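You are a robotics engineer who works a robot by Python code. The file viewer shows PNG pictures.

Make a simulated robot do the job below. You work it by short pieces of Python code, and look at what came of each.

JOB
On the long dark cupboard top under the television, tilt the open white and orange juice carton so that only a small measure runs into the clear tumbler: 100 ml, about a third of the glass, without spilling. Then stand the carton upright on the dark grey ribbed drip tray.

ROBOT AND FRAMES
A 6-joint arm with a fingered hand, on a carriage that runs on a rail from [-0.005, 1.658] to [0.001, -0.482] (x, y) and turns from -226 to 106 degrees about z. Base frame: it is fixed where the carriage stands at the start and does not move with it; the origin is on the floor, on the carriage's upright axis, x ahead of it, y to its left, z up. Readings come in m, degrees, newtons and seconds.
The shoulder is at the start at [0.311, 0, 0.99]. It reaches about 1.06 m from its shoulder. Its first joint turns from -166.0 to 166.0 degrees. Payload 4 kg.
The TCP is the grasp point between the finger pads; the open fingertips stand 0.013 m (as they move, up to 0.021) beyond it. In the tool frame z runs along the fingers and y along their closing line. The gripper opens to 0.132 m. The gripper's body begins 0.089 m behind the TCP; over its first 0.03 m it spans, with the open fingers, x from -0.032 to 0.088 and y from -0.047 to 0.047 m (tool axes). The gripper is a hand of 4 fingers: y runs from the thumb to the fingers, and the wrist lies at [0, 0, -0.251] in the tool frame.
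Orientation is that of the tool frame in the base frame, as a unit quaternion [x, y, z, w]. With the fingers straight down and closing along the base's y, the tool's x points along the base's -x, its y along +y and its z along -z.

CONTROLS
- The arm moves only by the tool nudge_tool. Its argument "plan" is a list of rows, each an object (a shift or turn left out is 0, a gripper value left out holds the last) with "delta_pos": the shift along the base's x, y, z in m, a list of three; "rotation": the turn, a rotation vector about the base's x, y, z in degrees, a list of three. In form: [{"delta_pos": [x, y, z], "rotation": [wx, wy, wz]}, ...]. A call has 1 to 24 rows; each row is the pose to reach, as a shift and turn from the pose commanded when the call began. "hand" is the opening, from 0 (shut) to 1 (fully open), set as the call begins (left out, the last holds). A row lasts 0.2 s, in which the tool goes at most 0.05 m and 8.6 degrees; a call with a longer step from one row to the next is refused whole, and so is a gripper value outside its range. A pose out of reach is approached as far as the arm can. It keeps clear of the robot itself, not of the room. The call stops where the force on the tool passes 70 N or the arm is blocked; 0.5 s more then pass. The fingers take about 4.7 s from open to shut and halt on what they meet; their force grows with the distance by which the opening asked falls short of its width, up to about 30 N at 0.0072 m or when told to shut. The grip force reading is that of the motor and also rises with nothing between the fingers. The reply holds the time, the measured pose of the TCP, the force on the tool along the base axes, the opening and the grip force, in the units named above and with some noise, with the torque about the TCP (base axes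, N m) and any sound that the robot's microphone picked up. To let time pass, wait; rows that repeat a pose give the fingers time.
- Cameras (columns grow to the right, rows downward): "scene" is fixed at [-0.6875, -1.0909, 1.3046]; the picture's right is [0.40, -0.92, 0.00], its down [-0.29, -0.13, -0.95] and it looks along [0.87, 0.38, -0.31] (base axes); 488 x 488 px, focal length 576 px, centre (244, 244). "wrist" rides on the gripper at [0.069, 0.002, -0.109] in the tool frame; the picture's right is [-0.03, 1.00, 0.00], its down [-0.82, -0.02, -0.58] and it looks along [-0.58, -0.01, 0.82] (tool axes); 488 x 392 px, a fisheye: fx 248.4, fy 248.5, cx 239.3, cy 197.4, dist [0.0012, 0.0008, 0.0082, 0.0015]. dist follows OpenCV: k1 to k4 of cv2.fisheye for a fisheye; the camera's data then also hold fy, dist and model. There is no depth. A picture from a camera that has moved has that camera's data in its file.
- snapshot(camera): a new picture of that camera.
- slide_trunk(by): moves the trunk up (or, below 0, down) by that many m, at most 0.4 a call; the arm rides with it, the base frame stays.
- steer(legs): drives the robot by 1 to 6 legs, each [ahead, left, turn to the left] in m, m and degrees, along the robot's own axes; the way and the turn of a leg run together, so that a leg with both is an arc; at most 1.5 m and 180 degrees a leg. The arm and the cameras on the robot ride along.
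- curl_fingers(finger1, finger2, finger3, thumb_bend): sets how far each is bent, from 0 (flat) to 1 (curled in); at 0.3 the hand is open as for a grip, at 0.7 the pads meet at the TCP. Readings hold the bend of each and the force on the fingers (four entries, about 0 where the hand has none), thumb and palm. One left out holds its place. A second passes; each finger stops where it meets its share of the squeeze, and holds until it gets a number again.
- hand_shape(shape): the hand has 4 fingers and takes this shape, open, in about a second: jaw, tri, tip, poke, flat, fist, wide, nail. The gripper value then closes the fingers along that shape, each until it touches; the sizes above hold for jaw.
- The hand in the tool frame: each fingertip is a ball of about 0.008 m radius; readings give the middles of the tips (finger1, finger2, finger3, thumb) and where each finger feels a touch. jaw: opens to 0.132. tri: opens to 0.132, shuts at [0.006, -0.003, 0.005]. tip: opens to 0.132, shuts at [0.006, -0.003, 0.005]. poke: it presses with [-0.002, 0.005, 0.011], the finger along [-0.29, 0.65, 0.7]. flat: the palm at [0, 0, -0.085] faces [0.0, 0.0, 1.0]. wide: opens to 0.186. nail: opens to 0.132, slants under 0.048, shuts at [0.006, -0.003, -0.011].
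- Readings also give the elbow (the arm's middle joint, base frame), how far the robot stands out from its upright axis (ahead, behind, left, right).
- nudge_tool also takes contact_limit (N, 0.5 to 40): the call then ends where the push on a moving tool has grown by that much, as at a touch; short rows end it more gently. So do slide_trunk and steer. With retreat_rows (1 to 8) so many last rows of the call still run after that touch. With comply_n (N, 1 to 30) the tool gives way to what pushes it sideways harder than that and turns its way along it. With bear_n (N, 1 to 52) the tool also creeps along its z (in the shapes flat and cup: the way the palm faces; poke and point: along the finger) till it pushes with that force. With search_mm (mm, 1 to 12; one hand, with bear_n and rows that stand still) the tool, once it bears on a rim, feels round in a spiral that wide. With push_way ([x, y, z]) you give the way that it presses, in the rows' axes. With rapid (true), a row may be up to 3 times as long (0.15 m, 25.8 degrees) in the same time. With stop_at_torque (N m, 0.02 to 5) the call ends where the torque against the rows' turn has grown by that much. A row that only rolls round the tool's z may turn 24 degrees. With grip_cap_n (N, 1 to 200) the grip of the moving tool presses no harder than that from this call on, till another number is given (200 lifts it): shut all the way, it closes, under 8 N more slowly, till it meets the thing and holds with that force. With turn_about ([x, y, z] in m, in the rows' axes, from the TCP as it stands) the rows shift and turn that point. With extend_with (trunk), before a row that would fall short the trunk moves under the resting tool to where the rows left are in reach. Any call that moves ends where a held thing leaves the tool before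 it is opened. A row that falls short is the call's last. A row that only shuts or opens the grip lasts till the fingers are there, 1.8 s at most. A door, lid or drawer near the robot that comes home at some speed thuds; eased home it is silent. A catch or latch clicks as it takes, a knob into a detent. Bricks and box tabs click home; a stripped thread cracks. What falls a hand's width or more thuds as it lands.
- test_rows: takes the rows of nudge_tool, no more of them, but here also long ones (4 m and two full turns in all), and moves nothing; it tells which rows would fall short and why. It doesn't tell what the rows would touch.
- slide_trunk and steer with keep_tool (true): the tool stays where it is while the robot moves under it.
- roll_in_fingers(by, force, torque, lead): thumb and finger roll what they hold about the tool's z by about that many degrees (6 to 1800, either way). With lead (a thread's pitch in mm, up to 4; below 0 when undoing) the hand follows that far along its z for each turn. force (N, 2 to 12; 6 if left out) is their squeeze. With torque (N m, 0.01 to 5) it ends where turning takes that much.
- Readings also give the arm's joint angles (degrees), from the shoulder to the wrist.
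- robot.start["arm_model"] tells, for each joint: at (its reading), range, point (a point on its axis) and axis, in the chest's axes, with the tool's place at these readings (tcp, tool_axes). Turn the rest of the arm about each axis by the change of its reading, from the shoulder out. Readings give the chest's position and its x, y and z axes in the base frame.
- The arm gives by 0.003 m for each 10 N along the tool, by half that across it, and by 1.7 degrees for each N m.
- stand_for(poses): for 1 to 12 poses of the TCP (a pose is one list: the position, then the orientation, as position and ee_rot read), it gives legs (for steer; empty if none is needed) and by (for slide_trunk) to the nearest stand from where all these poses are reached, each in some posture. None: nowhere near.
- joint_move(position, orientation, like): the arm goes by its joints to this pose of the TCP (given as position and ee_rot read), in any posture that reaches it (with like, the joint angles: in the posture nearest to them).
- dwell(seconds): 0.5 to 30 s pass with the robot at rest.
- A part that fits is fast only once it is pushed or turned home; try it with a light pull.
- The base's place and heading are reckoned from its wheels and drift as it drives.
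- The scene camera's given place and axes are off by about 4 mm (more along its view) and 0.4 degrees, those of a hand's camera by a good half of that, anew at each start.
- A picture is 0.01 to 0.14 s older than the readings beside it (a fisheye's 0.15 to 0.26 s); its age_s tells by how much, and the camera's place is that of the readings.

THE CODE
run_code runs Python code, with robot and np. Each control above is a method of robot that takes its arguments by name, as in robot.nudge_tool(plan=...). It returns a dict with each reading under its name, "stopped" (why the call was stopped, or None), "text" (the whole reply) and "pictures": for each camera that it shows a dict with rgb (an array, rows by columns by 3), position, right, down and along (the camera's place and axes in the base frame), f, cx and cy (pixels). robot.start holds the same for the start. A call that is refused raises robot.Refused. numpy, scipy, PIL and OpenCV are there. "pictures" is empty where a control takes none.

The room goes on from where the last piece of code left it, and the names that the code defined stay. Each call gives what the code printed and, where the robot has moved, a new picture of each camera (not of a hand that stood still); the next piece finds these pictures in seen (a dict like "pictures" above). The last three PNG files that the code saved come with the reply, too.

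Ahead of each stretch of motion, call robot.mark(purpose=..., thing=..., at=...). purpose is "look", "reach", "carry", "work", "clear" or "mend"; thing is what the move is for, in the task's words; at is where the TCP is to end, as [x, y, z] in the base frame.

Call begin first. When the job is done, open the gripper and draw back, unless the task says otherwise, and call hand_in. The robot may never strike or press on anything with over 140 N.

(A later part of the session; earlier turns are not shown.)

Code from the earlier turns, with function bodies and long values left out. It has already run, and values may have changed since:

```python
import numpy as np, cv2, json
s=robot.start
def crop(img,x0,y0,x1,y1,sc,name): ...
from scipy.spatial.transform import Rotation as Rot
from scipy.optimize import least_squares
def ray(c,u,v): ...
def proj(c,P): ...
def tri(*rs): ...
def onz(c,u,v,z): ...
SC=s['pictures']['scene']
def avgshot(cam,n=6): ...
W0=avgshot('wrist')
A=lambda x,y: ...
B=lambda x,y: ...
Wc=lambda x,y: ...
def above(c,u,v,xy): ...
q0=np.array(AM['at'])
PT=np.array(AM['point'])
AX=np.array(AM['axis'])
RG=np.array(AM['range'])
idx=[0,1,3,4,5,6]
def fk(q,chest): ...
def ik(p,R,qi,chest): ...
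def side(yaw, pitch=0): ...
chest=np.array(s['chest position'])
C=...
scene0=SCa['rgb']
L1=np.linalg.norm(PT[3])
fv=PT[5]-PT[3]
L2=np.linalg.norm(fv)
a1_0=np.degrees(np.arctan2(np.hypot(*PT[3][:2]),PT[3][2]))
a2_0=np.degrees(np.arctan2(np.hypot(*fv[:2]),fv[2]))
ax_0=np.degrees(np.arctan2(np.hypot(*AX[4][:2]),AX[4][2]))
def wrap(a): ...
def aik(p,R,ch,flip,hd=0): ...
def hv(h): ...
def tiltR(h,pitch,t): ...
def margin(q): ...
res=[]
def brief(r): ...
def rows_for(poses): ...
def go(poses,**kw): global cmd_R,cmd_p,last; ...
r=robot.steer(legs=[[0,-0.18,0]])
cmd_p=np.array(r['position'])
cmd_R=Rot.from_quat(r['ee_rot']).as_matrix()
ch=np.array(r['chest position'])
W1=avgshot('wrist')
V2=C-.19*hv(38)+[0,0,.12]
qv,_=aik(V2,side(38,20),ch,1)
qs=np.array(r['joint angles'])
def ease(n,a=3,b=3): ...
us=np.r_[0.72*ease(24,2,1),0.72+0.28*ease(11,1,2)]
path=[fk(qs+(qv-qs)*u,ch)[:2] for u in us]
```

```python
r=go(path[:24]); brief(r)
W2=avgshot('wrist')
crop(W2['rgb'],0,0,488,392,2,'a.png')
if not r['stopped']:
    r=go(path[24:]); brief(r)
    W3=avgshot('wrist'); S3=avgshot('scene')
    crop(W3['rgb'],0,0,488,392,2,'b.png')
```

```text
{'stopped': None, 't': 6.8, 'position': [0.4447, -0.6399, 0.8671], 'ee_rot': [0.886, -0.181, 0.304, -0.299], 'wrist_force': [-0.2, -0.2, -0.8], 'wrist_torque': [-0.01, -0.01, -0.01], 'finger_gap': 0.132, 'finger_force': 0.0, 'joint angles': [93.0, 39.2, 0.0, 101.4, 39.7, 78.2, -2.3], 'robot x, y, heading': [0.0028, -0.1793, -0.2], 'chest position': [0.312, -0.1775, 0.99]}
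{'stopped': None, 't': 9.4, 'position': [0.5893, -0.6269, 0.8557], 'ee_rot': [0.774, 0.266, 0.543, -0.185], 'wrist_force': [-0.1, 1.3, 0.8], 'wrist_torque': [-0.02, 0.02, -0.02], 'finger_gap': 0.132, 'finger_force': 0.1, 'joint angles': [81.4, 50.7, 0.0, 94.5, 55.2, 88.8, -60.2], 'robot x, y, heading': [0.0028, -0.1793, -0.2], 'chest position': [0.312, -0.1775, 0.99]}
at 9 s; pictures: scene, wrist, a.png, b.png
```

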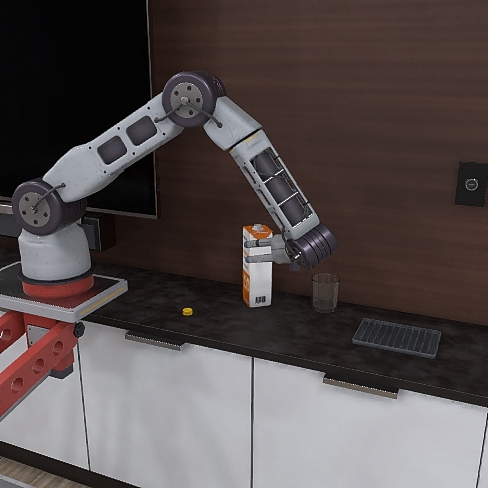

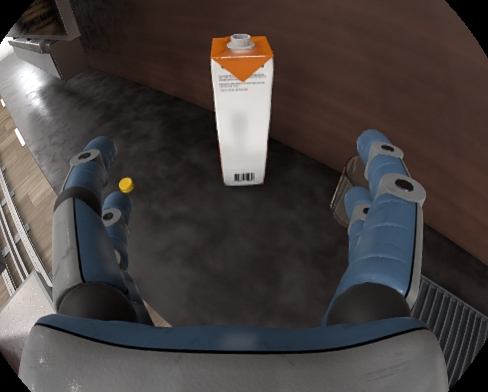

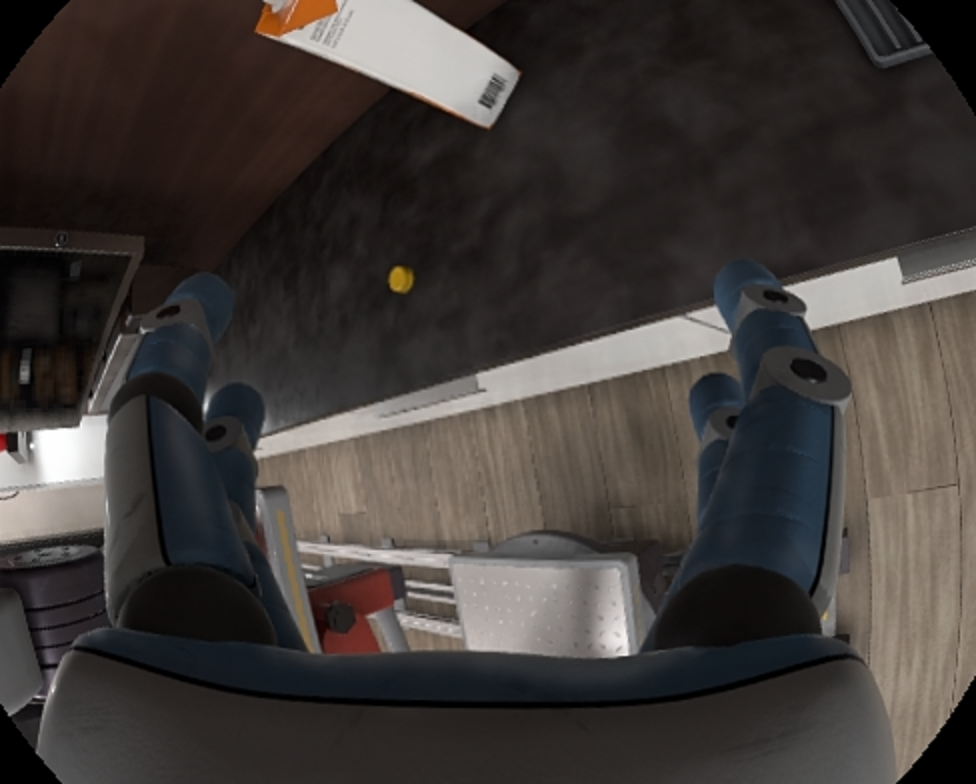

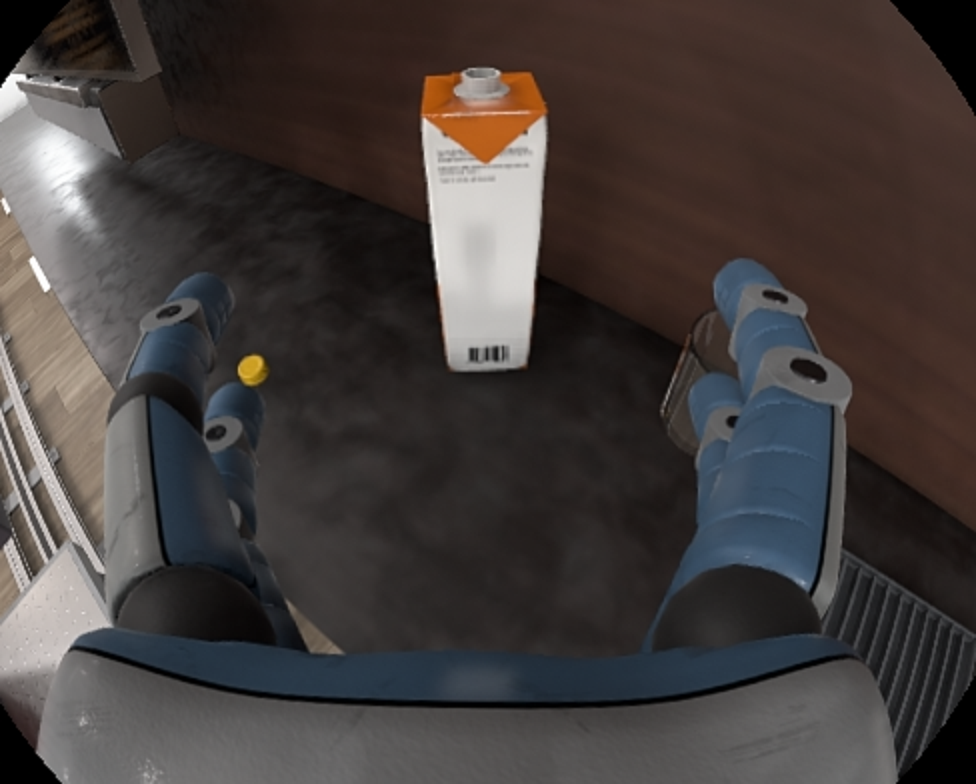

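```python
def gam(a,g=0.6): return np.clip((np.clip(a,0,255)/255)**g*255,0,255)
crop(gam(W3['rgb'],.8),195,22,290,195,7,'a.png')
crop(gam(W2['rgb'],.8),115,0,275,155,7,'b.png')
crop(gam(W1['rgb']),125,225,325,335,6,'c.png')
```

```text
at 9 s; pictures: a.png, b.png, c.png
```

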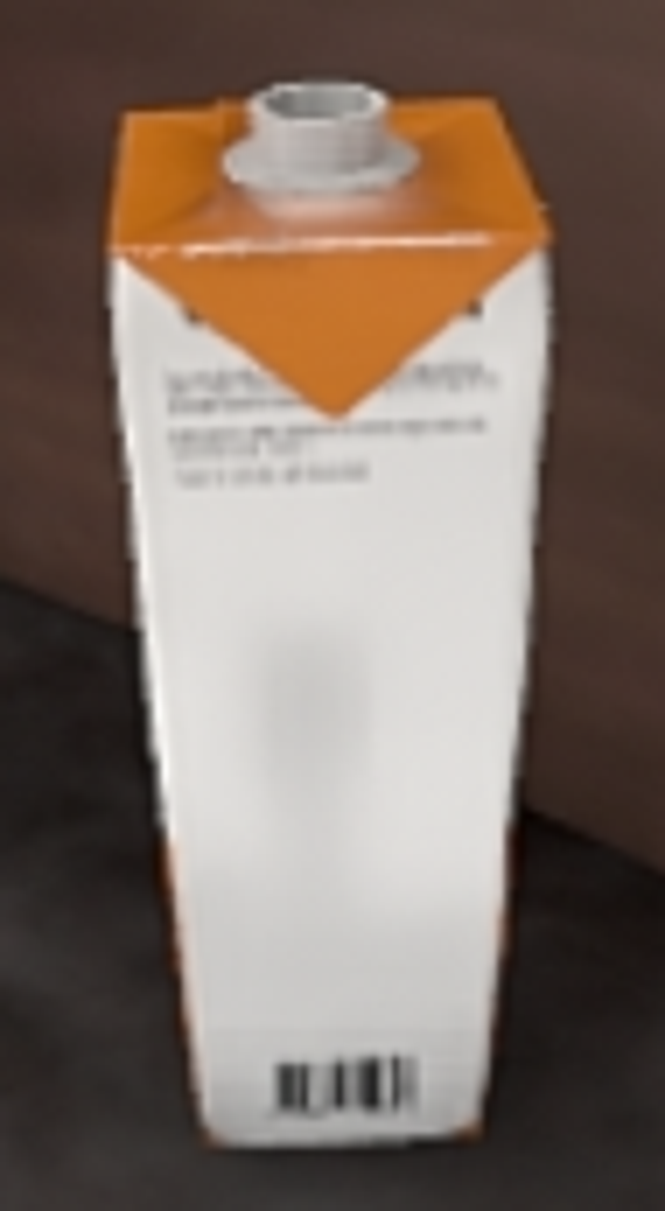

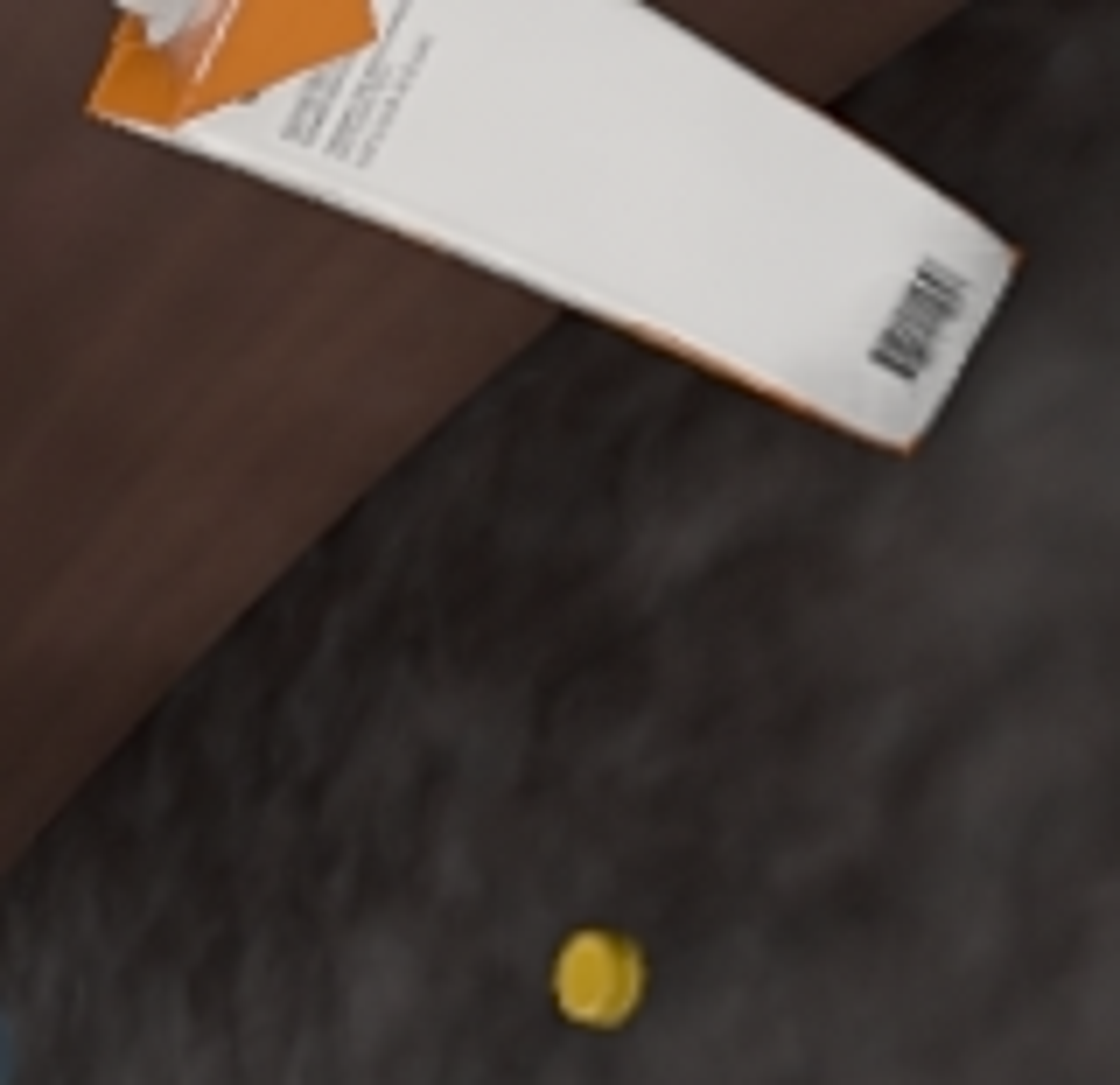

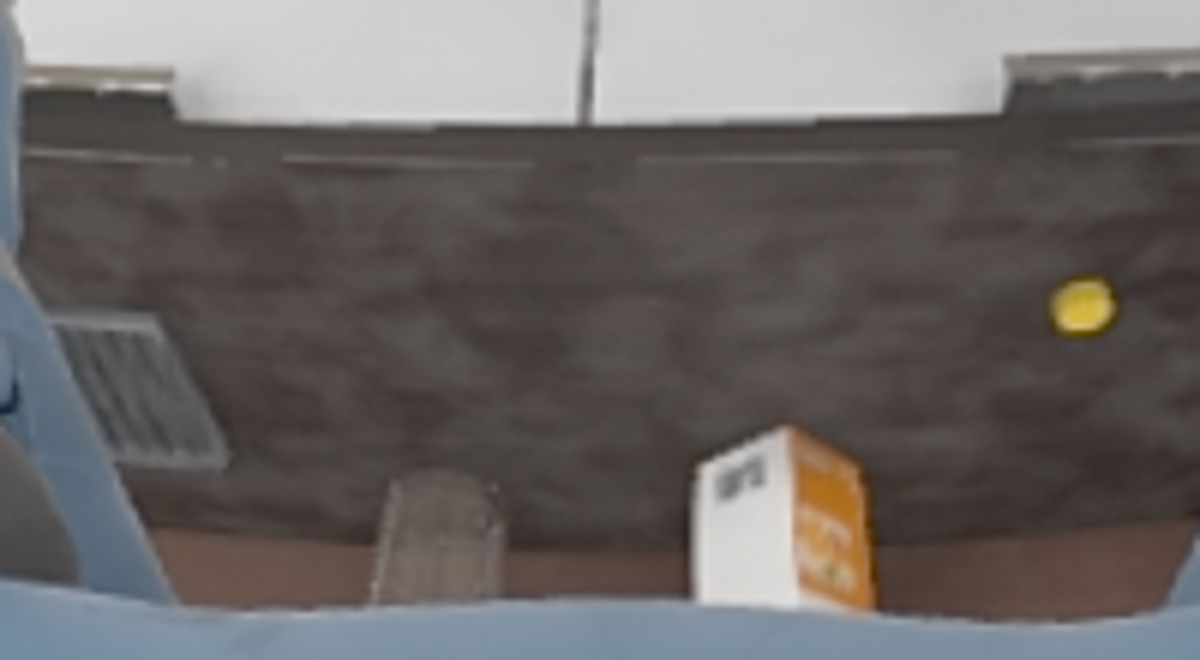

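```python
crop(gam(W3['rgb']),320,140,400,240,10,'a.png')
crop(gam(W2['rgb']),330,0,488,180,6,'b.png')
crop(gam(scene0),175,215,285,325,9,'c.png')
```

```text
at 9 s; pictures: a.png, b.png, c.png
```

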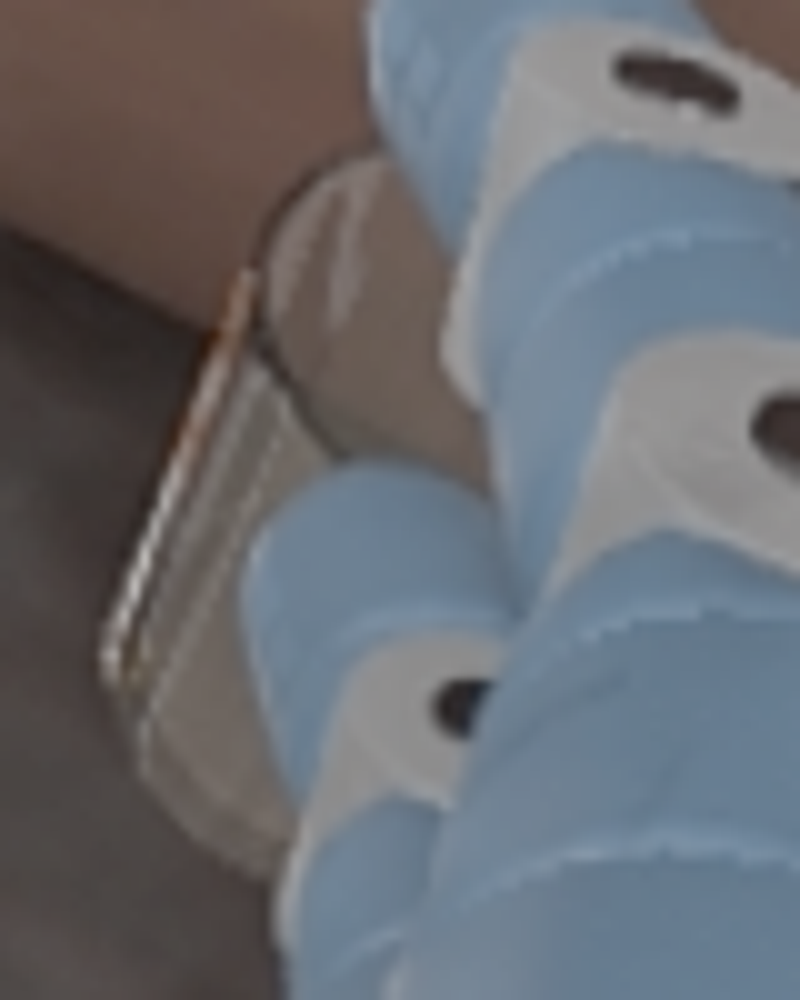

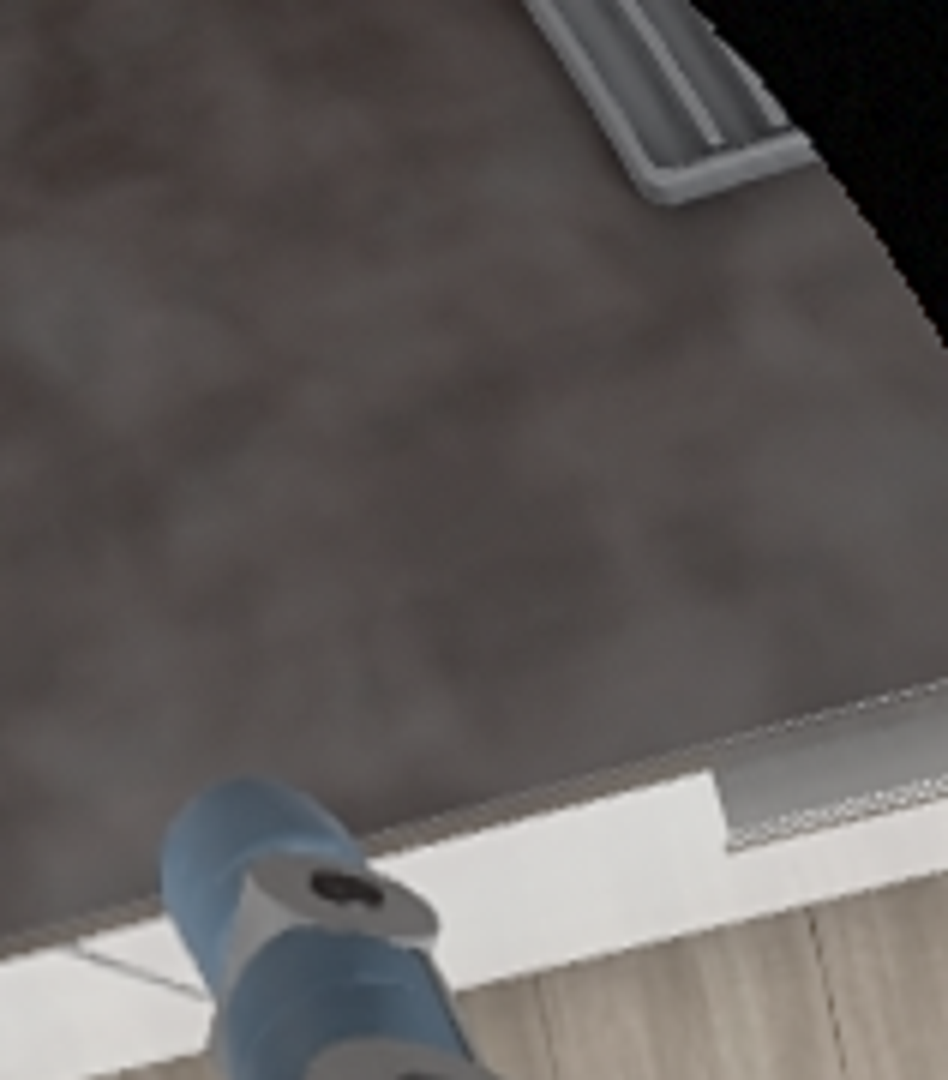

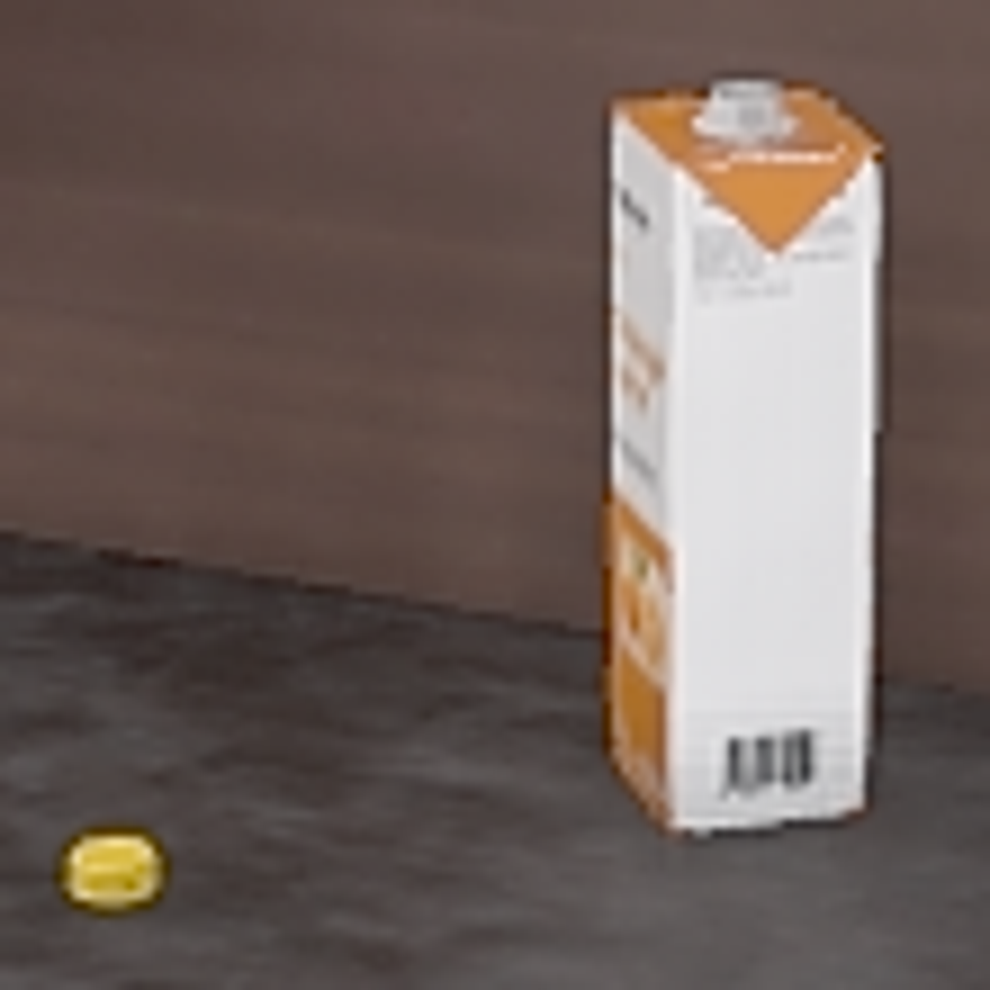

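```python
def cc(x0,y0,sc): return lambda x,y:np.array([x0+x/sc,y0+y/sc])
f3=cc(195,22,7); f2=cc(115,0,7); f1=cc(125,225,6); f0=cc(140,225,6); fs=cc(175,215,9); ft=cc(238,218,24); f2b=cc(330,0,6); f3g=cc(320,140,10); fg=cc(304,266,18); fb=cc(90,200,3); fB=cc(335,295,8)
cams={'S':SC,'0':W0,'1':W1,'2':W2,'3':W3}
obs=[('3','bNL',f3(203,1149)),('3','bNR',f3(482,1141)),('3','tNL',f3(108,251)),('3','tNR',f3(552,235)),('3','tFL',f3(124,113)),('3','tFR',f3(494,99)),('3','flap',f3(335,421)),('3','sp',f3(319,101)),('3','cap',np.array([253,370.5])/2),('3','bar',f3(340,1085)),
('2','bNL',f2(909,456)),('2','bNR',f2(1023,255)),('2','tFL',f2(84,111)),('2','tNL',f2(168,131)),('2','flap',f2(379,38)),('2','cap',f2(599,977)),('2','bar',f2(917,320)),('2','trA',f2b(660,211)),('2','h2',f2b(729,853)),
('1','bNL',f1(788,424)),('1','bNR',f1(697,465)),('1','bFL',f1(862,468)),('1','cap',f1(1083,306)),('1','trA',f1(157,311)),('1','trD',f1(229,469)),('1','h1',f1(1004,57)),('1','h2',f1(173,68)),('1','bar',f1(741,479)),
('0','bNL',f0(366,428)),('0','bNR',f0(296,458)),('0','bFL',f0(455,475)),('0','cap',f0(632,323)),('0','h1',f0(519,67)),('0','h0',f0(898,57)),
('S','bNL',fs(671,836)),('S','bNR',fs(868,816)),('S','bFL',fs(611,765)),('S','tNL',ft(292,372)),('S','tNR',ft(830,330)),('S','tFL',ft(120,198)),('S','tFR',ft(655,165)),('S','flap',ft(553,612)),('S','sp',ft(478,172)),('S','cap',fs(114,870)),('S','bar',fs(771,762)),
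('S','trA',fB(138,386)),('S','trB',fB(804,513)),('S','trD',fB(228,182)),('S','trC',fB(851,288)),('S','trA2',fB(137,354)),('S','trB2',fB(806,483)),('S','h0',fb(106,414)),('S','h1',fb(270,451)),('S','h2',fb(700,547))]
circ=[('S','rim',fg(*p)) for p in [(143,215),(165,262),(250,292),(420,315),(570,297),(640,250),(610,185),(460,140),(330,132),(190,160)]]+\
 [('S','bot',fg(*p)) for p in [(150,745),(200,808),(300,843),(380,851),(500,838),(585,775)]]+\
 [('3','rim',f3g(*p)) for p in [(370,152),(320,170),(272,220),(255,290),(268,355),(305,420),(340,455)]]+\
 [('3','bot',f3g(*p)) for p in [(108,700),(135,770),(190,835),(265,880)]]+[('1','bot',f1(*p)) for p in [(440,468),(405,477),(480,477)]]
def adj(c,d):
    M=np.array([c['right'],c['down'],c['along']]).T
    M2=M@Rot.from_rotvec(d[3:]).as_matrix(); o=dict(c); o['position']=c['position']+M@d[:3]; o['right'],o['down'],o['along']=M2.T; return o
P0=dict(Z=.625,cx=.74,cy=-.51,yaw=38,w=.063,d=.063,h=.22,sh=.012,fl=.03,barz=.018,bary=0,capx=.59,capy=-.36,tx=.66,ty=-.92,tw=.135,tl=.2,tyaw=0,th=.011,hx=.46,hz=.585,h0=-.24,h1=-.41,h2=-.78,gx=.77,gy=-.7,gr=.038,gb=.034,gh=.09,ox=0,oy=0)
K=list(P0)
def model(P):
    a=hv(P['yaw']);l=hv(P['yaw']+90);c=np.array([P['cx'],P['cy'],P['Z']]);u=np.array([0,0,1.]);M={}
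    for n1,z in (('b',0),('t',P['h'])):
        for n2,sa in (('N',-1),('F',1)):
            for n3,sl in (('L',1),('R',-1)): M[n1+n2+n3]=c+a*sa*P['d']/2+l*sl*P['w']/2+u*z
    M['sp']=c+u*(P['h']+P['sh']);M['flap']=c-a*(P['d']/2+.001)+u*(P['h']-P['fl']);M['bar']=c-a*P['d']/2+u*P['barz']+l*P['bary']
    M['cap']=np.array([P['capx'],P['capy'],P['Z']+.006])
    t=np.array([P['tx'],P['ty'],P['Z']]);a=hv(P['tyaw'])*P['tw']/2;l=hv(P['tyaw']+90)*P['tl']/2
    M.update(trA=t-a+l,trB=t-a-l,trA2=t-a+l+u*P['th'],trB2=t-a-l+u*P['th'],trC=t+a-l+u*P['th'],trD=t+a+l+u*P['th'])
    for k in ('h0','h1','h2'): M[k]=np.array([P['hx'],P[k],P['hz']])
    return M
th_=np.linspace(0,2*np.pi,721)
def circle(x,y,z,r): return np.c_[x+r*np.cos(th_),y+r*np.sin(th_),np.full_like(th_,z)]
def sdist(pts,uv):
    i=np.argmin(np.linalg.norm(pts[:-1]-uv,axis=1)); t=pts[i+1]-pts[i]; t/=np.linalg.norm(t); e=uv-pts[i]; return t[0]*e[1]-t[1]*e[0]
def getc(x,P):
    cs={k:adj(c,x[:6] if k[0]=='S' else x[6:12]) for k,c in cams.items()}
    cs['0']['position']=cs['0']['position']+[P['ox'],P['oy'],0]; return cs
def resid(x):
    P=dict(zip(K,x[12:]));M=model(P);cs=getc(x,P);r=[]
    for k,n,uv in obs: r+=list((proj(cs[k],M[n])[0]-uv)/.4)
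    for k,n,uv in circ:
        pts=proj(cs[k],circle(P['gx'],P['gy'],P['Z']+(P['gh'] if n=='rim' else 0),P['gr'] if n=='rim' else P['gb']))
        r.append(sdist(pts,uv)/.5)
    r+=list(x[:6]/[.004,.004,.008,.006,.006,.006])+list(x[6:12]/[.002,.002,.003,.004,.004,.004])+[P['ox']/.002,P['oy']/.003]
    return np.array(r)
sol=least_squares(resid,np.r_[np.zeros(12),[P0[k] for k in K]],loss='soft_l1',x_scale='jac')
P=dict(zip(K,sol.x[12:])); sd=np.sqrt(np.diag(np.linalg.inv(sol.jac.T@sol.jac)))
print(sol.x[:12].round(4)); print({k:(round(float(v),4),round(float(e),4)) for (k,v),e in zip(P.items(),sd[12:])}); print(resid(sol.x).round(1))
```

```text
[ 0.006  0.    -0.001  0.007  0.002 -0.002  0.003  0.001 -0.    -0.003 -0.002  0.003]
{'Z': (0.6271, 0.0019), 'cx': (0.7552, 0.0018), 'cy': (-0.5063, 0.0011), 'yaw': (39.8195, 0.3345), 'w': (0.0663, 0.0005), 'd': (0.0666, 0.001), 'h': (0.2228, 0.0011), 'sh': (0.0114, 0.0005), 'fl': (0.0322, 0.0005), 'barz': (0.0219, 0.0008), 'bary': (-0.0002, 0.0008), 'capx': (0.6037, 0.0012), 'capy': (-0.3599, 0.0015), 'tx': (0.6835, 0.0025), 'ty': (-0.9225, 0.0012), 'tw': (0.1384, 0.0027), 'tl': (0.1997, 0.0012), 'tyaw': (0.8024, 0.3702), 'th': (0.0109, 0.0012), 'hx': (0.4771, 0.0012), 'hz': (0.5837, 0.002), 'h0': (-0.2365, 0.002), 'h1': (-0.4065, 0.0013), 'h2': (-0.7904, 0.0009), 'gx': (0.7922, 0.0024), 'gy': (-0.6987, 0.0009), 'gr': (0.0392, 0.0005), 'gb': (0.0347, 0.0009), 'gh': (0.0917, 0.001), 'ox': (0.0042, 0.0012), 'oy': (0.0016, 0.0011)}
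[ 0.9  0.4  0.5 -1.7 -0.7 -0.1 -0.4  0.1  0.2  0.  -0.3  0.4 -0.6  0.4 -0.7  0.  -0.1 -0.   1.7 -0.1  0.4  1.1  1.5 -0.1  0.2 -2.7  0.1 -2.6 -0.2
 -1.2 -2.   0.5 -0.1  1.2 -0.8  1.1 -0.2  0.4  0.2 -0.3 -0.7 -0.1 -0.1 -0.4 -0.3 -0.3  1.7  1.3 -0.3  0.1  0.5 -0.3 -0.6  0.3  0.3 -0.2  1.  -0.7
 -2.   1.9  0.5 -0.3 -0.9  0.4  0.1  0.5  0.5  0.  -0.6 -0.2 -0.4 -1.   0.1 -2.7 -1.  -0.7  0.2 -0.9  0.2  1.3 -0.2  0.4  0.5  0.1 -0.5 -0.1  0.3
 -0.8 -0.4 -0.4  0.1  0.8  0.   0.   1.2  0.4 -0.4 -0.1  1.1  1.   0.6 -0.9  0.6  0.2  0.8  0.1  0.   0.2 -0.8  0.6 -0.1 -0.1  0.   0.1  0.7  0.2
  0.3 -0.1 -0.9 -0.7 -0.3 -0.3 -0.3  0.3 -0.8 -0.1  0.2  0.6  0.6  0.  -1.2  0.6  0.2  0.   0.1  0.3 -0.9 -0.1  1.4  0.  -0.1  1.1  0.3 -0.4  1.6
  0.6 -0.1 -0.7 -0.5  0.6  2.1  0.5]
at 9 s; pictures: none, as the robot has not moved
```

```python
X=sol.x.copy(); cs=getc(X,P); SCc=cs['S']; Z=P['Z']
print([onz(SCc,*p,Z) for p in [fb(100,200),fb(900,328),fb(1194,376)]], onz(cs['3'],*f3g(100,280),Z))
print(robot.snapshot(camera='scene').keys())
GH=39.8
G=np.array([P['cx'],P['cy'],Z+.104])+0.003*hv(GH)
def bez(pts,u):
    pts=[np.array(p,float) for p in pts]
    while len(pts)>1: pts=[a*(1-u)+b*u for a,b in zip(pts[:-1],pts[1:])]
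    return pts[0]
def slerp(Ra,Rb,u): return Rot.from_rotvec(u*Rot.from_matrix(Rb@Ra.T).as_rotvec()).as_matrix()@Ra
camM=cmd_R.T@np.array([cs['3']['right'],cs['3']['down'],cs['3']['along']]).T; camP=cmd_R.T@(cs['3']['position']-cmd_p)
def wcam(p,R):
    c=dict(W3); c['position']=p+R@camP; c['right'],c['down'],c['along']=(R@camM).T; return c
ap=lambda u,p0=cmd_p.copy(),R0=cmd_R.copy():(bez([p0,G-.11*hv(GH)+[0,0,.005],G],u),slerp(R0,side(GH,10),min(1,u/.7)))
for u in np.linspace(0,1,11):
    p,R=ap(u); c=wcam(p,R); a=proj(c,circle(P['gx'],P['gy'],Z+P['gh'],P['gr'])); b=proj(c,circle(P['gx'],P['gy'],Z,P['gb']))
    print(round(u,1),p,a.min(0).round(),a.max(0).round(),b.min(0).round(),b.max(0).round())
```

```text
[array([0.848, 0.027, 0.627]), array([ 0.862, -0.872,  0.627]), array([ 0.864, -1.132,  0.627])] [ 0.855 -0.63   0.627]
dict_keys(['stopped', 'text', 'taken', 'pictures'])
0.0 [ 0.59  -0.627  0.855] [346. 154.] [397. 199.] [331. 193.] [369. 229.]
0.1 [ 0.607 -0.616  0.832] [355. 157.] [409. 205.] [337. 199.] [378. 238.]
0.2 [ 0.623 -0.605  0.812] [365. 160.] [423. 213.] [344. 206.] [388. 248.]
0.3 [ 0.64  -0.594  0.794] [376. 164.] [438. 222.] [352. 214.] [398. 260.]
0.4 [ 0.657 -0.582  0.778] [388. 170.] [454. 233.] [360. 224.] [409. 273.]
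0.5 [ 0.673 -0.57   0.765] [402. 177.] [472. 247.] [369. 235.] [420. 289.]
0.6 [ 0.69  -0.558  0.753] [418. 186.] [492. 264.] [378. 248.] [432. 306.]
0.7 [ 0.707 -0.545  0.744] [436. 198.] [513. 285.] [388. 263.] [444. 327.]
0.8 [ 0.724 -0.532  0.738] [454. 213.] [534. 311.] [397. 278.] [455. 346.]
0.9 [ 0.741 -0.518  0.733] [473. 232.] [554. 342.] [406. 295.] [465. 369.]
1.0 [ 0.757 -0.504  0.731] [490. 256.] [573. 379.] [413. 315.] [473. 393.]
at 9 s; pictures: none, as the robot has not moved
```

```python
robot.mark(purpose='reach',thing='juice carton',at=G.tolist())
r=go([ap(u) for u in .55*ease(7,1,2)],hand=0.78); brief(r)
W4=avgshot('wrist',10); S4=avgshot('scene')
crop(gam(W4['rgb']),358,165,488,310,7,'a.png')
crop(gam(W4['rgb'],.9),160,0,330,250,4,'b.png')
```

```text
{'stopped': None, 't': 11.3, 'position': [0.6805, -0.5636, 0.7579], 'ee_rot': [0.734, 0.262, 0.591, -0.211], 'wrist_force': [0.2, 0.0, 0.4], 'wrist_torque': [0.01, 0.0, -0.03], 'finger_gap': 0.1026, 'finger_force': 0.1, 'joint angles': [71.7, 62.9, 0.0, 95.7, 66.1, 85.8, -70.0], 'robot x, y, heading': [0.0028, -0.1793, -0.2], 'chest position': [0.312, -0.1775, 0.99]}
at 11 s; pictures: scene, wrist, a.png, b.png
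```

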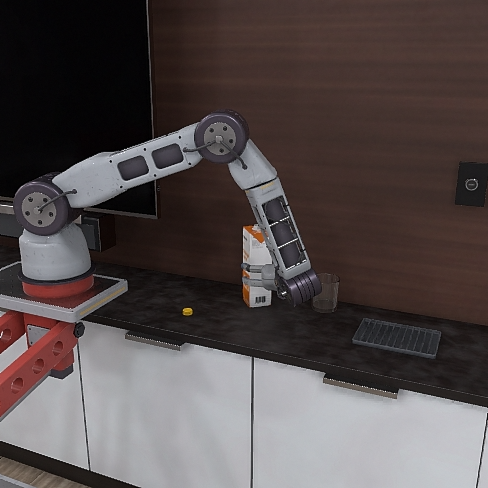

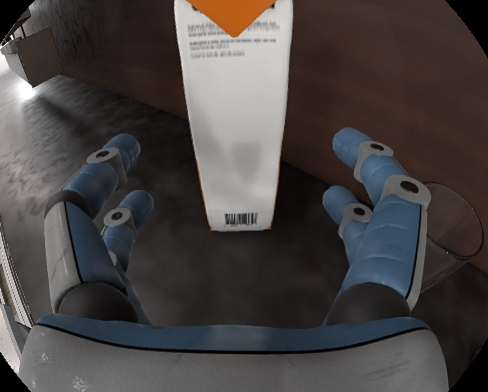

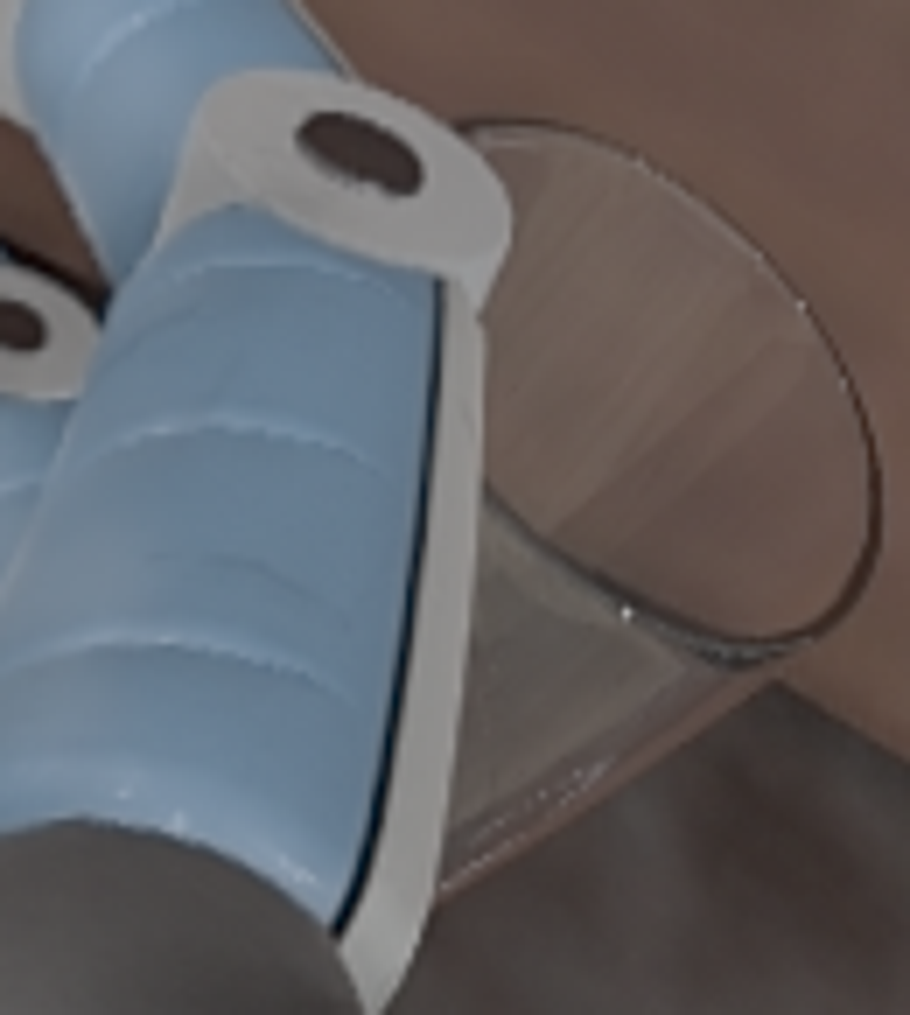

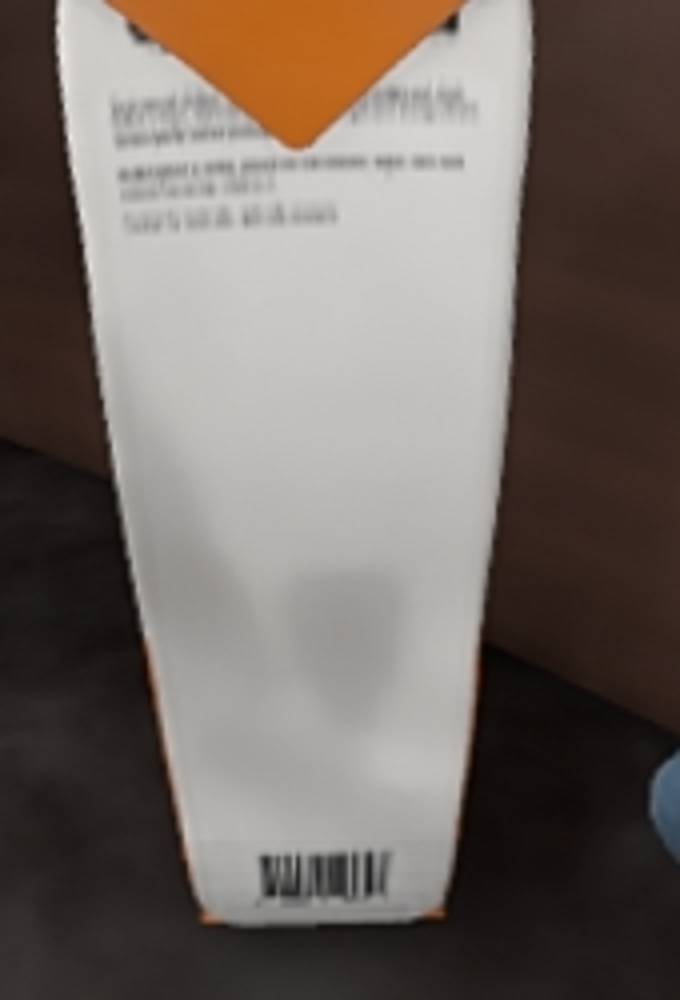

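```python
f4g=cc(358,165,7); f4=cc(160,0,4); cams['4']=W4
obs+=[('4','bNL',f4(197,925)),('4','bNR',f4(447,920)),('4','flap',f4(298,153)),('4','bar',f4(325,876))]
circ+=[('4','rim',f4g(*p)) for p in [(470,119),(540,119),(620,146),(700,196),(765,254),(815,318),(858,400),(882,490),(873,570),(835,625),(790,652),(730,664),(670,645),(600,598),(540,552),(490,503)]]
sol=least_squares(resid,X,loss='soft_l1',x_scale='jac');X=sol.x.copy()
P=dict(zip(K,sol.x[12:])); sd=np.sqrt(np.diag(np.linalg.inv(sol.jac.T@sol.jac)))
print(sol.x[:12].round(4)); print({k:(round(float(v),4),round(float(e),4)) for (k,v),e in zip(P.items(),sd[12:])}); print(resid(sol.x).round(1))
cs=getc(X,P); SCc=cs['S']; Z=P['Z']
for p in [(868,490),(855,570),(815,622),(750,640),(680,628),(600,575),(500,127)]:
    a=onz(cs['4'],*f4g(*p),Z+P['gh']); print(np.hypot(a[0]-P['gx'],a[1]-P['gy']))
print(cmd_p,r['position'])
```

```text
[ 0.004  0.001  0.     0.007  0.002 -0.003  0.004 -0.001  0.002 -0.007 -0.004 -0.001]
{'Z': (0.6256, 0.0015), 'cx': (0.7563, 0.0012), 'cy': (-0.5052, 0.0008), 'yaw': (39.6073, 0.3095), 'w': (0.0661, 0.0005), 'd': (0.0668, 0.0011), 'h': (0.2232, 0.0009), 'sh': (0.0115, 0.0006), 'fl': (0.0325, 0.0005), 'barz': (0.022, 0.0008), 'bary': (-0.0001, 0.0004), 'capx': (0.6046, 0.001), 'capy': (-0.359, 0.0011), 'tx': (0.6861, 0.0019), 'ty': (-0.9215, 0.0011), 'tw': (0.1387, 0.0025), 'tl': (0.2004, 0.0012), 'tyaw': (0.6242, 0.3404), 'th': (0.0108, 0.001), 'hx': (0.4796, 0.0012), 'hz': (0.5811, 0.0017), 'h0': (-0.235, 0.002), 'h1': (-0.4056, 0.0012), 'h2': (-0.7894, 0.0008), 'gx': (0.794, 0.0015), 'gy': (-0.6982, 0.0007), 'gr': (0.0401, 0.0003), 'gb': (0.034, 0.0008), 'gh': (0.0914, 0.0009), 'ox': (0.0044, 0.0013), 'oy': (0.0019, 0.001)}
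[-0.1  1.1 -0.6 -0.3 -2.   0.5 -1.2  1.3  0.1 -0.2 -0.1  0.5 -1.7  2.  -1.2  0.1 -0.9  0.1  0.5  1.   1.   0.5  2.5 -0.6 -0.4 -4.5 -0.9 -3.7 -0.4
 -2.1 -1.8 -0.1  0.5  0.6 -0.   0.5  0.2  1.2  0.2 -0.4 -0.7 -0.6 -0.2 -0.4 -0.3  0.2  2.7  1.1  0.1 -0.5  0.7  0.7  0.5 -0.1  0.3 -0.4  0.9 -1.4
 -2.2  0.8  0.2 -0.9 -1.2  0.2  0.3  0.6  0.9  0.9 -0.8 -0.2 -0.7 -0.9 -0.  -2.8 -1.  -0.9  0.1 -1.   0.3  1.  -0.2  0.3  0.4  0.1 -0.5 -0.3  0.3
 -0.8 -0.7 -0.4 -0.4  0.3 -0.1 -0.   1.2  0.  -0.2 -0.   0.6  0.5  0.4 -0.8  1.   0.3  1.6  0.3  0.1  0.6  4.3 -0.3  1.4 -0.8  0.4 -0.2  0.1 -1.9
 -1.1  0.2 -0.5 -0.6 -0.6 -1.   0.4  0.2  0.3 -0.1 -0.1 -0.3 -0.  -0.1 -0.2  0.5  0.5  0.9  0.5 -0.  -0.8 -2.1 -3.6  1.5  0.4 -0.4 -0.8  0.  -1.3
 -0.1 -0.4  0.2  0.1 -0.1  0.  -0.2 -0.5 -0.1 -0.3 -0.3  1.1  3.7  2.5 -0.3 -0.3 -0.   1.   0.2  0.   1.1  0.4 -0.5  2.2 -0.7  0.7 -1.7 -0.9 -0.3
  2.2  0.6]
0.037395610753618476
0.0376532240806385
0.0383601227903644
0.03855785650873239
0.038623754479708956
0.03693532989000343
0.03792685257460691
[ 0.682 -0.564  0.759] [0.6805, -0.5636, 0.7579]
at 11 s; pictures: none, as the robot has not moved
```

```python
G2=np.array([P['cx'],P['cy'],Z+.105])+0.003*hv(GH)
robot.mark(purpose='reach',thing='juice carton',at=G2.tolist())
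us=ease(7,1,2)
ps=[(ap(.55+.45*u)[0]+(G2-G)*u,ap(.55+.45*u)[1]) for u in us]
r=go(ps); print(r['text'])
```

```text
t: 13.2
position: [0.7582, -0.5035, 0.7301]
ee_rot: [0.719, 0.26, 0.606, -0.219]
wrist_force: [0.9, 0.1, -0.7]
wrist_torque: [0.01, -0.02, -0.03]
finger_gap: 0.1029
finger_force: 0.0
shape: jaw
bend: [0.39, 0.39, 0.39, 0.39]
finger forces: [0.0, 0.1, 0.0, 0.0, 0.1, 0.1]
fingertips: [[0.0178, 0.0588, 0.0056], [-0.0182, 0.0596, 0.0067], [-0.0184, -0.0591, 0.0068], [0.0182, -0.0589, 0.0056]]
joint angles: [62.1, 66.2, 0.0, 97.7, 75.9, 83.7, -74.2]
elbow: [0.5006, -0.5351, 1.1253]
joints allow a turn about the tool's z of: [240.0, -90.0]
trunk travel left (down, up): [-0.304, 0.324]
robot x, y, heading: [0.0028, -0.1793, -0.2]
stands out: [0.814, 0.3, 2.066, 0.548]
chest position: [0.312, -0.1775, 0.99]
chest axes: [[1.0, -0.0001, 0.0], [0.0001, 1.0, 0.0], [0.0, 0.0, 1.0]]
at 13 s; pictures: scene, wrist
```

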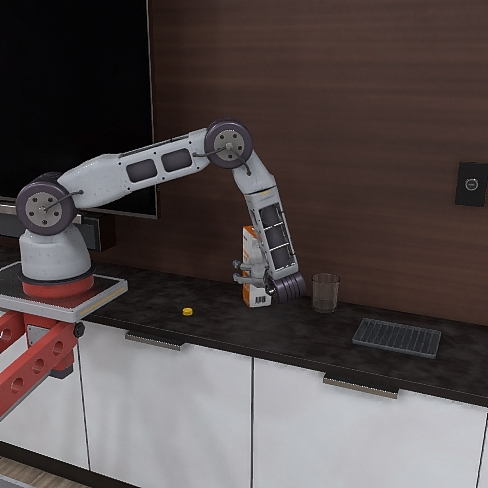

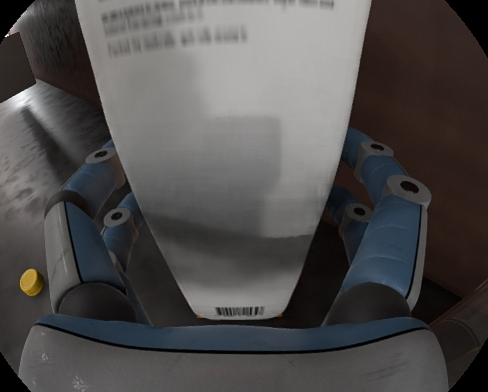

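```python
W5=avgshot('wrist',6)
r=robot.dwell(seconds=1.0); print(r['text']); base=r
r=go([(cmd_p,cmd_R)],hand=0.0,grip_cap_n=22); print(r['text'])
```

```text
t: 14.2
position: [0.7581, -0.5035, 0.7301]
ee_rot: [0.72, 0.26, 0.605, -0.218]
wrist_force: [-0.9, 0.3, -0.4]
mean force: [0.05, -0.02, -0.12]
wrist_torque: [-0.02, -0.01, 0.01]
finger_gap: 0.1029
finger_force: 0.0
shape: jaw
bend: [0.39, 0.39, 0.39, 0.39]
finger forces: [0.0, 0.2, 0.0, 0.0, 0.0, 0.0]
fingertips: [[0.0178, 0.0588, 0.0056], [-0.0182, 0.0596, 0.0067], [-0.0184, -0.0591, 0.0068], [0.0182, -0.0589, 0.0056]]
joint angles: [62.2, 66.2, 0.0, 97.7, 75.9, 83.7, -74.2]
elbow: [0.5006, -0.5351, 1.1253]
trunk travel left (down, up): [-0.304, 0.324]
robot x, y, heading: [0.0028, -0.1793, -0.2]
stands out: [0.814, 0.3, 2.066, 0.548]
chest position: [0.312, -0.1775, 0.99]
chest axes: [[1.0, -0.0001, 0.0], [0.0001, 1.0, 0.0], [0.0, 0.0, 1.0]]
t: 16.7
position: [0.7587, -0.5032, 0.73]
ee_rot: [0.72, 0.26, 0.605, -0.218]
wrist_force: [2.1, 0.6, 0.3]
mean force: [0.2, 0.19, -0.12]
wrist_torque: [-0.06, 0.03, -0.02]
finger_gap: 0.0612
finger_force: 22.1
shape: jaw
bend: [0.52, 0.52, 0.51, 0.5]
finger forces: [18.9, 18.8, 18.4, 0.0, 18.5, 0.1]
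fingertips: [[0.0175, 0.037, 0.0061], [-0.0176, 0.0376, 0.0047], [-0.0186, -0.039, 0.0049], [0.0174, -0.0388, 0.0045]]
touch: [[0.0182, 0.0333, 0.005], [-0.0177, 0.0336, 0.0043], [-0.0182, -0.0341, 0.0055], [0.0176, -0.0339, 0.0055]]
joint angles: [62.1, 66.2, 0.0, 97.7, 76.0, 83.7, -74.2]
elbow: [0.4996, -0.5353, 1.1246]
joints allow a turn about the tool's z of: [240.0, -90.0]
trunk travel left (down, up): [-0.304, 0.324]
robot x, y, heading: [0.0028, -0.1793, -0.2]
stands out: [0.798, 0.3, 2.066, 0.547]
chest position: [0.312, -0.1774, 0.9899]
chest axes: [[1.0, 0.0001, 0.0], [-0.0001, 1.0, 0.0], [0.0, 0.0, 1.0]]
at 17 s; pictures: scene, wrist
```

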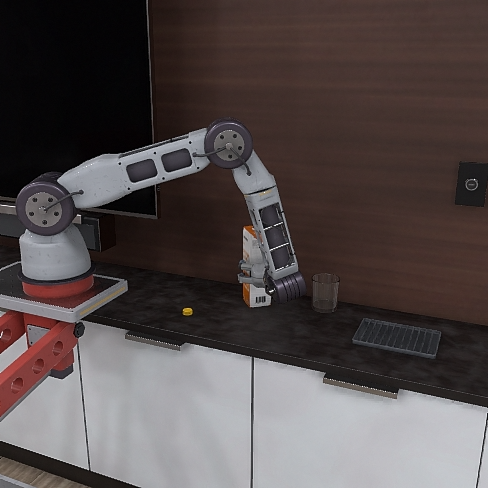

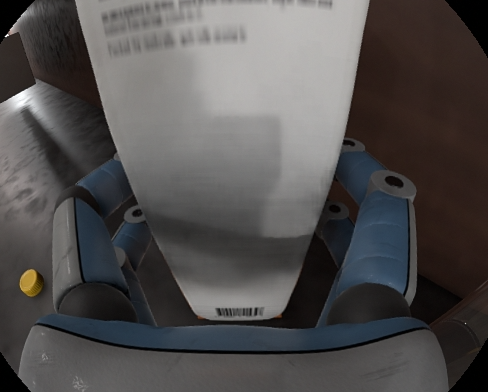

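```python
W6=avgshot('wrist',6)
Gp=np.array([0.7583,-0.5034,0.7301]); GR=cmd_R.copy(); cmd_p=Gp.copy()
# carton frame (a: heading, l: left, up) in the tool frame
cR=GR.T@Rot.from_euler('z',P['yaw'],degrees=True).as_matrix(); cP=GR.T@(np.array([P['cx'],P['cy'],Z])-Gp)
PH=3.0
U=np.array([0.787,-0.545,0.768])
robot.mark(purpose='carry',thing='juice carton',at=U.tolist())
sm=lambda u:(lambda t:t*t*(3-2*t))(np.clip(u,0,1))
ps=[(bez([Gp,Gp+[0,0,.04],U],u),side(GH+(PH-GH)*sm((u-.1)/.9),10)) for u in ease(14,3,3)]
r=go(ps); brief(r)
r=robot.dwell(seconds=2.0); print(r['text']); w0=r
W7=avgshot('wrist',6); S7=avgshot('scene',8)
crop(gam(S7['rgb']),215,195,355,325,7,'a.png')
```

```text
{'stopped': None, 't': 20.0, 'position': [0.7875, -0.5445, 0.7687], 'ee_rot': [0.765, 0.021, 0.643, -0.019], 'wrist_force': [-0.1, 0.1, -7.2], 'wrist_torque': [0.0, -0.03, -0.03], 'finger_gap': 0.0609, 'finger_force': 22.7, 'joint angles': [59.0, 57.4, 0.0, 118.8, 117.2, 78.2, -86.4], 'robot x, y, heading': [0.0028, -0.1793, -0.2], 'chest position': [0.3122, -0.1776, 0.9899]}
t: 22.0
position: [0.7874, -0.5446, 0.7687]
ee_rot: [0.765, 0.021, 0.643, -0.018]
wrist_force: [0.6, -1.0, -8.1]
mean force: [0.0, 0.07, -7.96]
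wrist_torque: [-0.03, -0.08, -0.04]
finger_gap: 0.0609
finger_force: 21.8
shape: jaw
bend: [0.52, 0.52, 0.51, 0.5]
finger forces: [19.1, 19.2, 19.1, 0.0, 19.1, 0.0]
fingertips: [[0.0175, 0.037, 0.0061], [-0.0184, 0.0374, 0.0052], [-0.0186, -0.039, 0.0049], [0.0174, -0.0388, 0.0045]]
touch: [[0.0175, 0.0318, 0.0053], [-0.0179, 0.0332, 0.0047], [-0.0184, -0.0335, 0.0056], [0.0177, -0.0336, 0.0048]]
joint angles: [59.0, 57.3, 0.0, 118.8, 117.2, 78.2, -86.5]
elbow: [0.5068, -0.5003, 1.1824]
trunk travel left (down, up): [-0.304, 0.324]
robot x, y, heading: [0.0028, -0.1793, -0.2]
stands out: [0.809, 0.3, 2.066, 0.535]
chest position: [0.3122, -0.1776, 0.9899]
chest axes: [[1.0, -0.0001, -0.0002], [0.0001, 1.0, 0.0001], [0.0002, -0.0001, 1.0]]
at 22 s; pictures: scene, wrist, a.png
```

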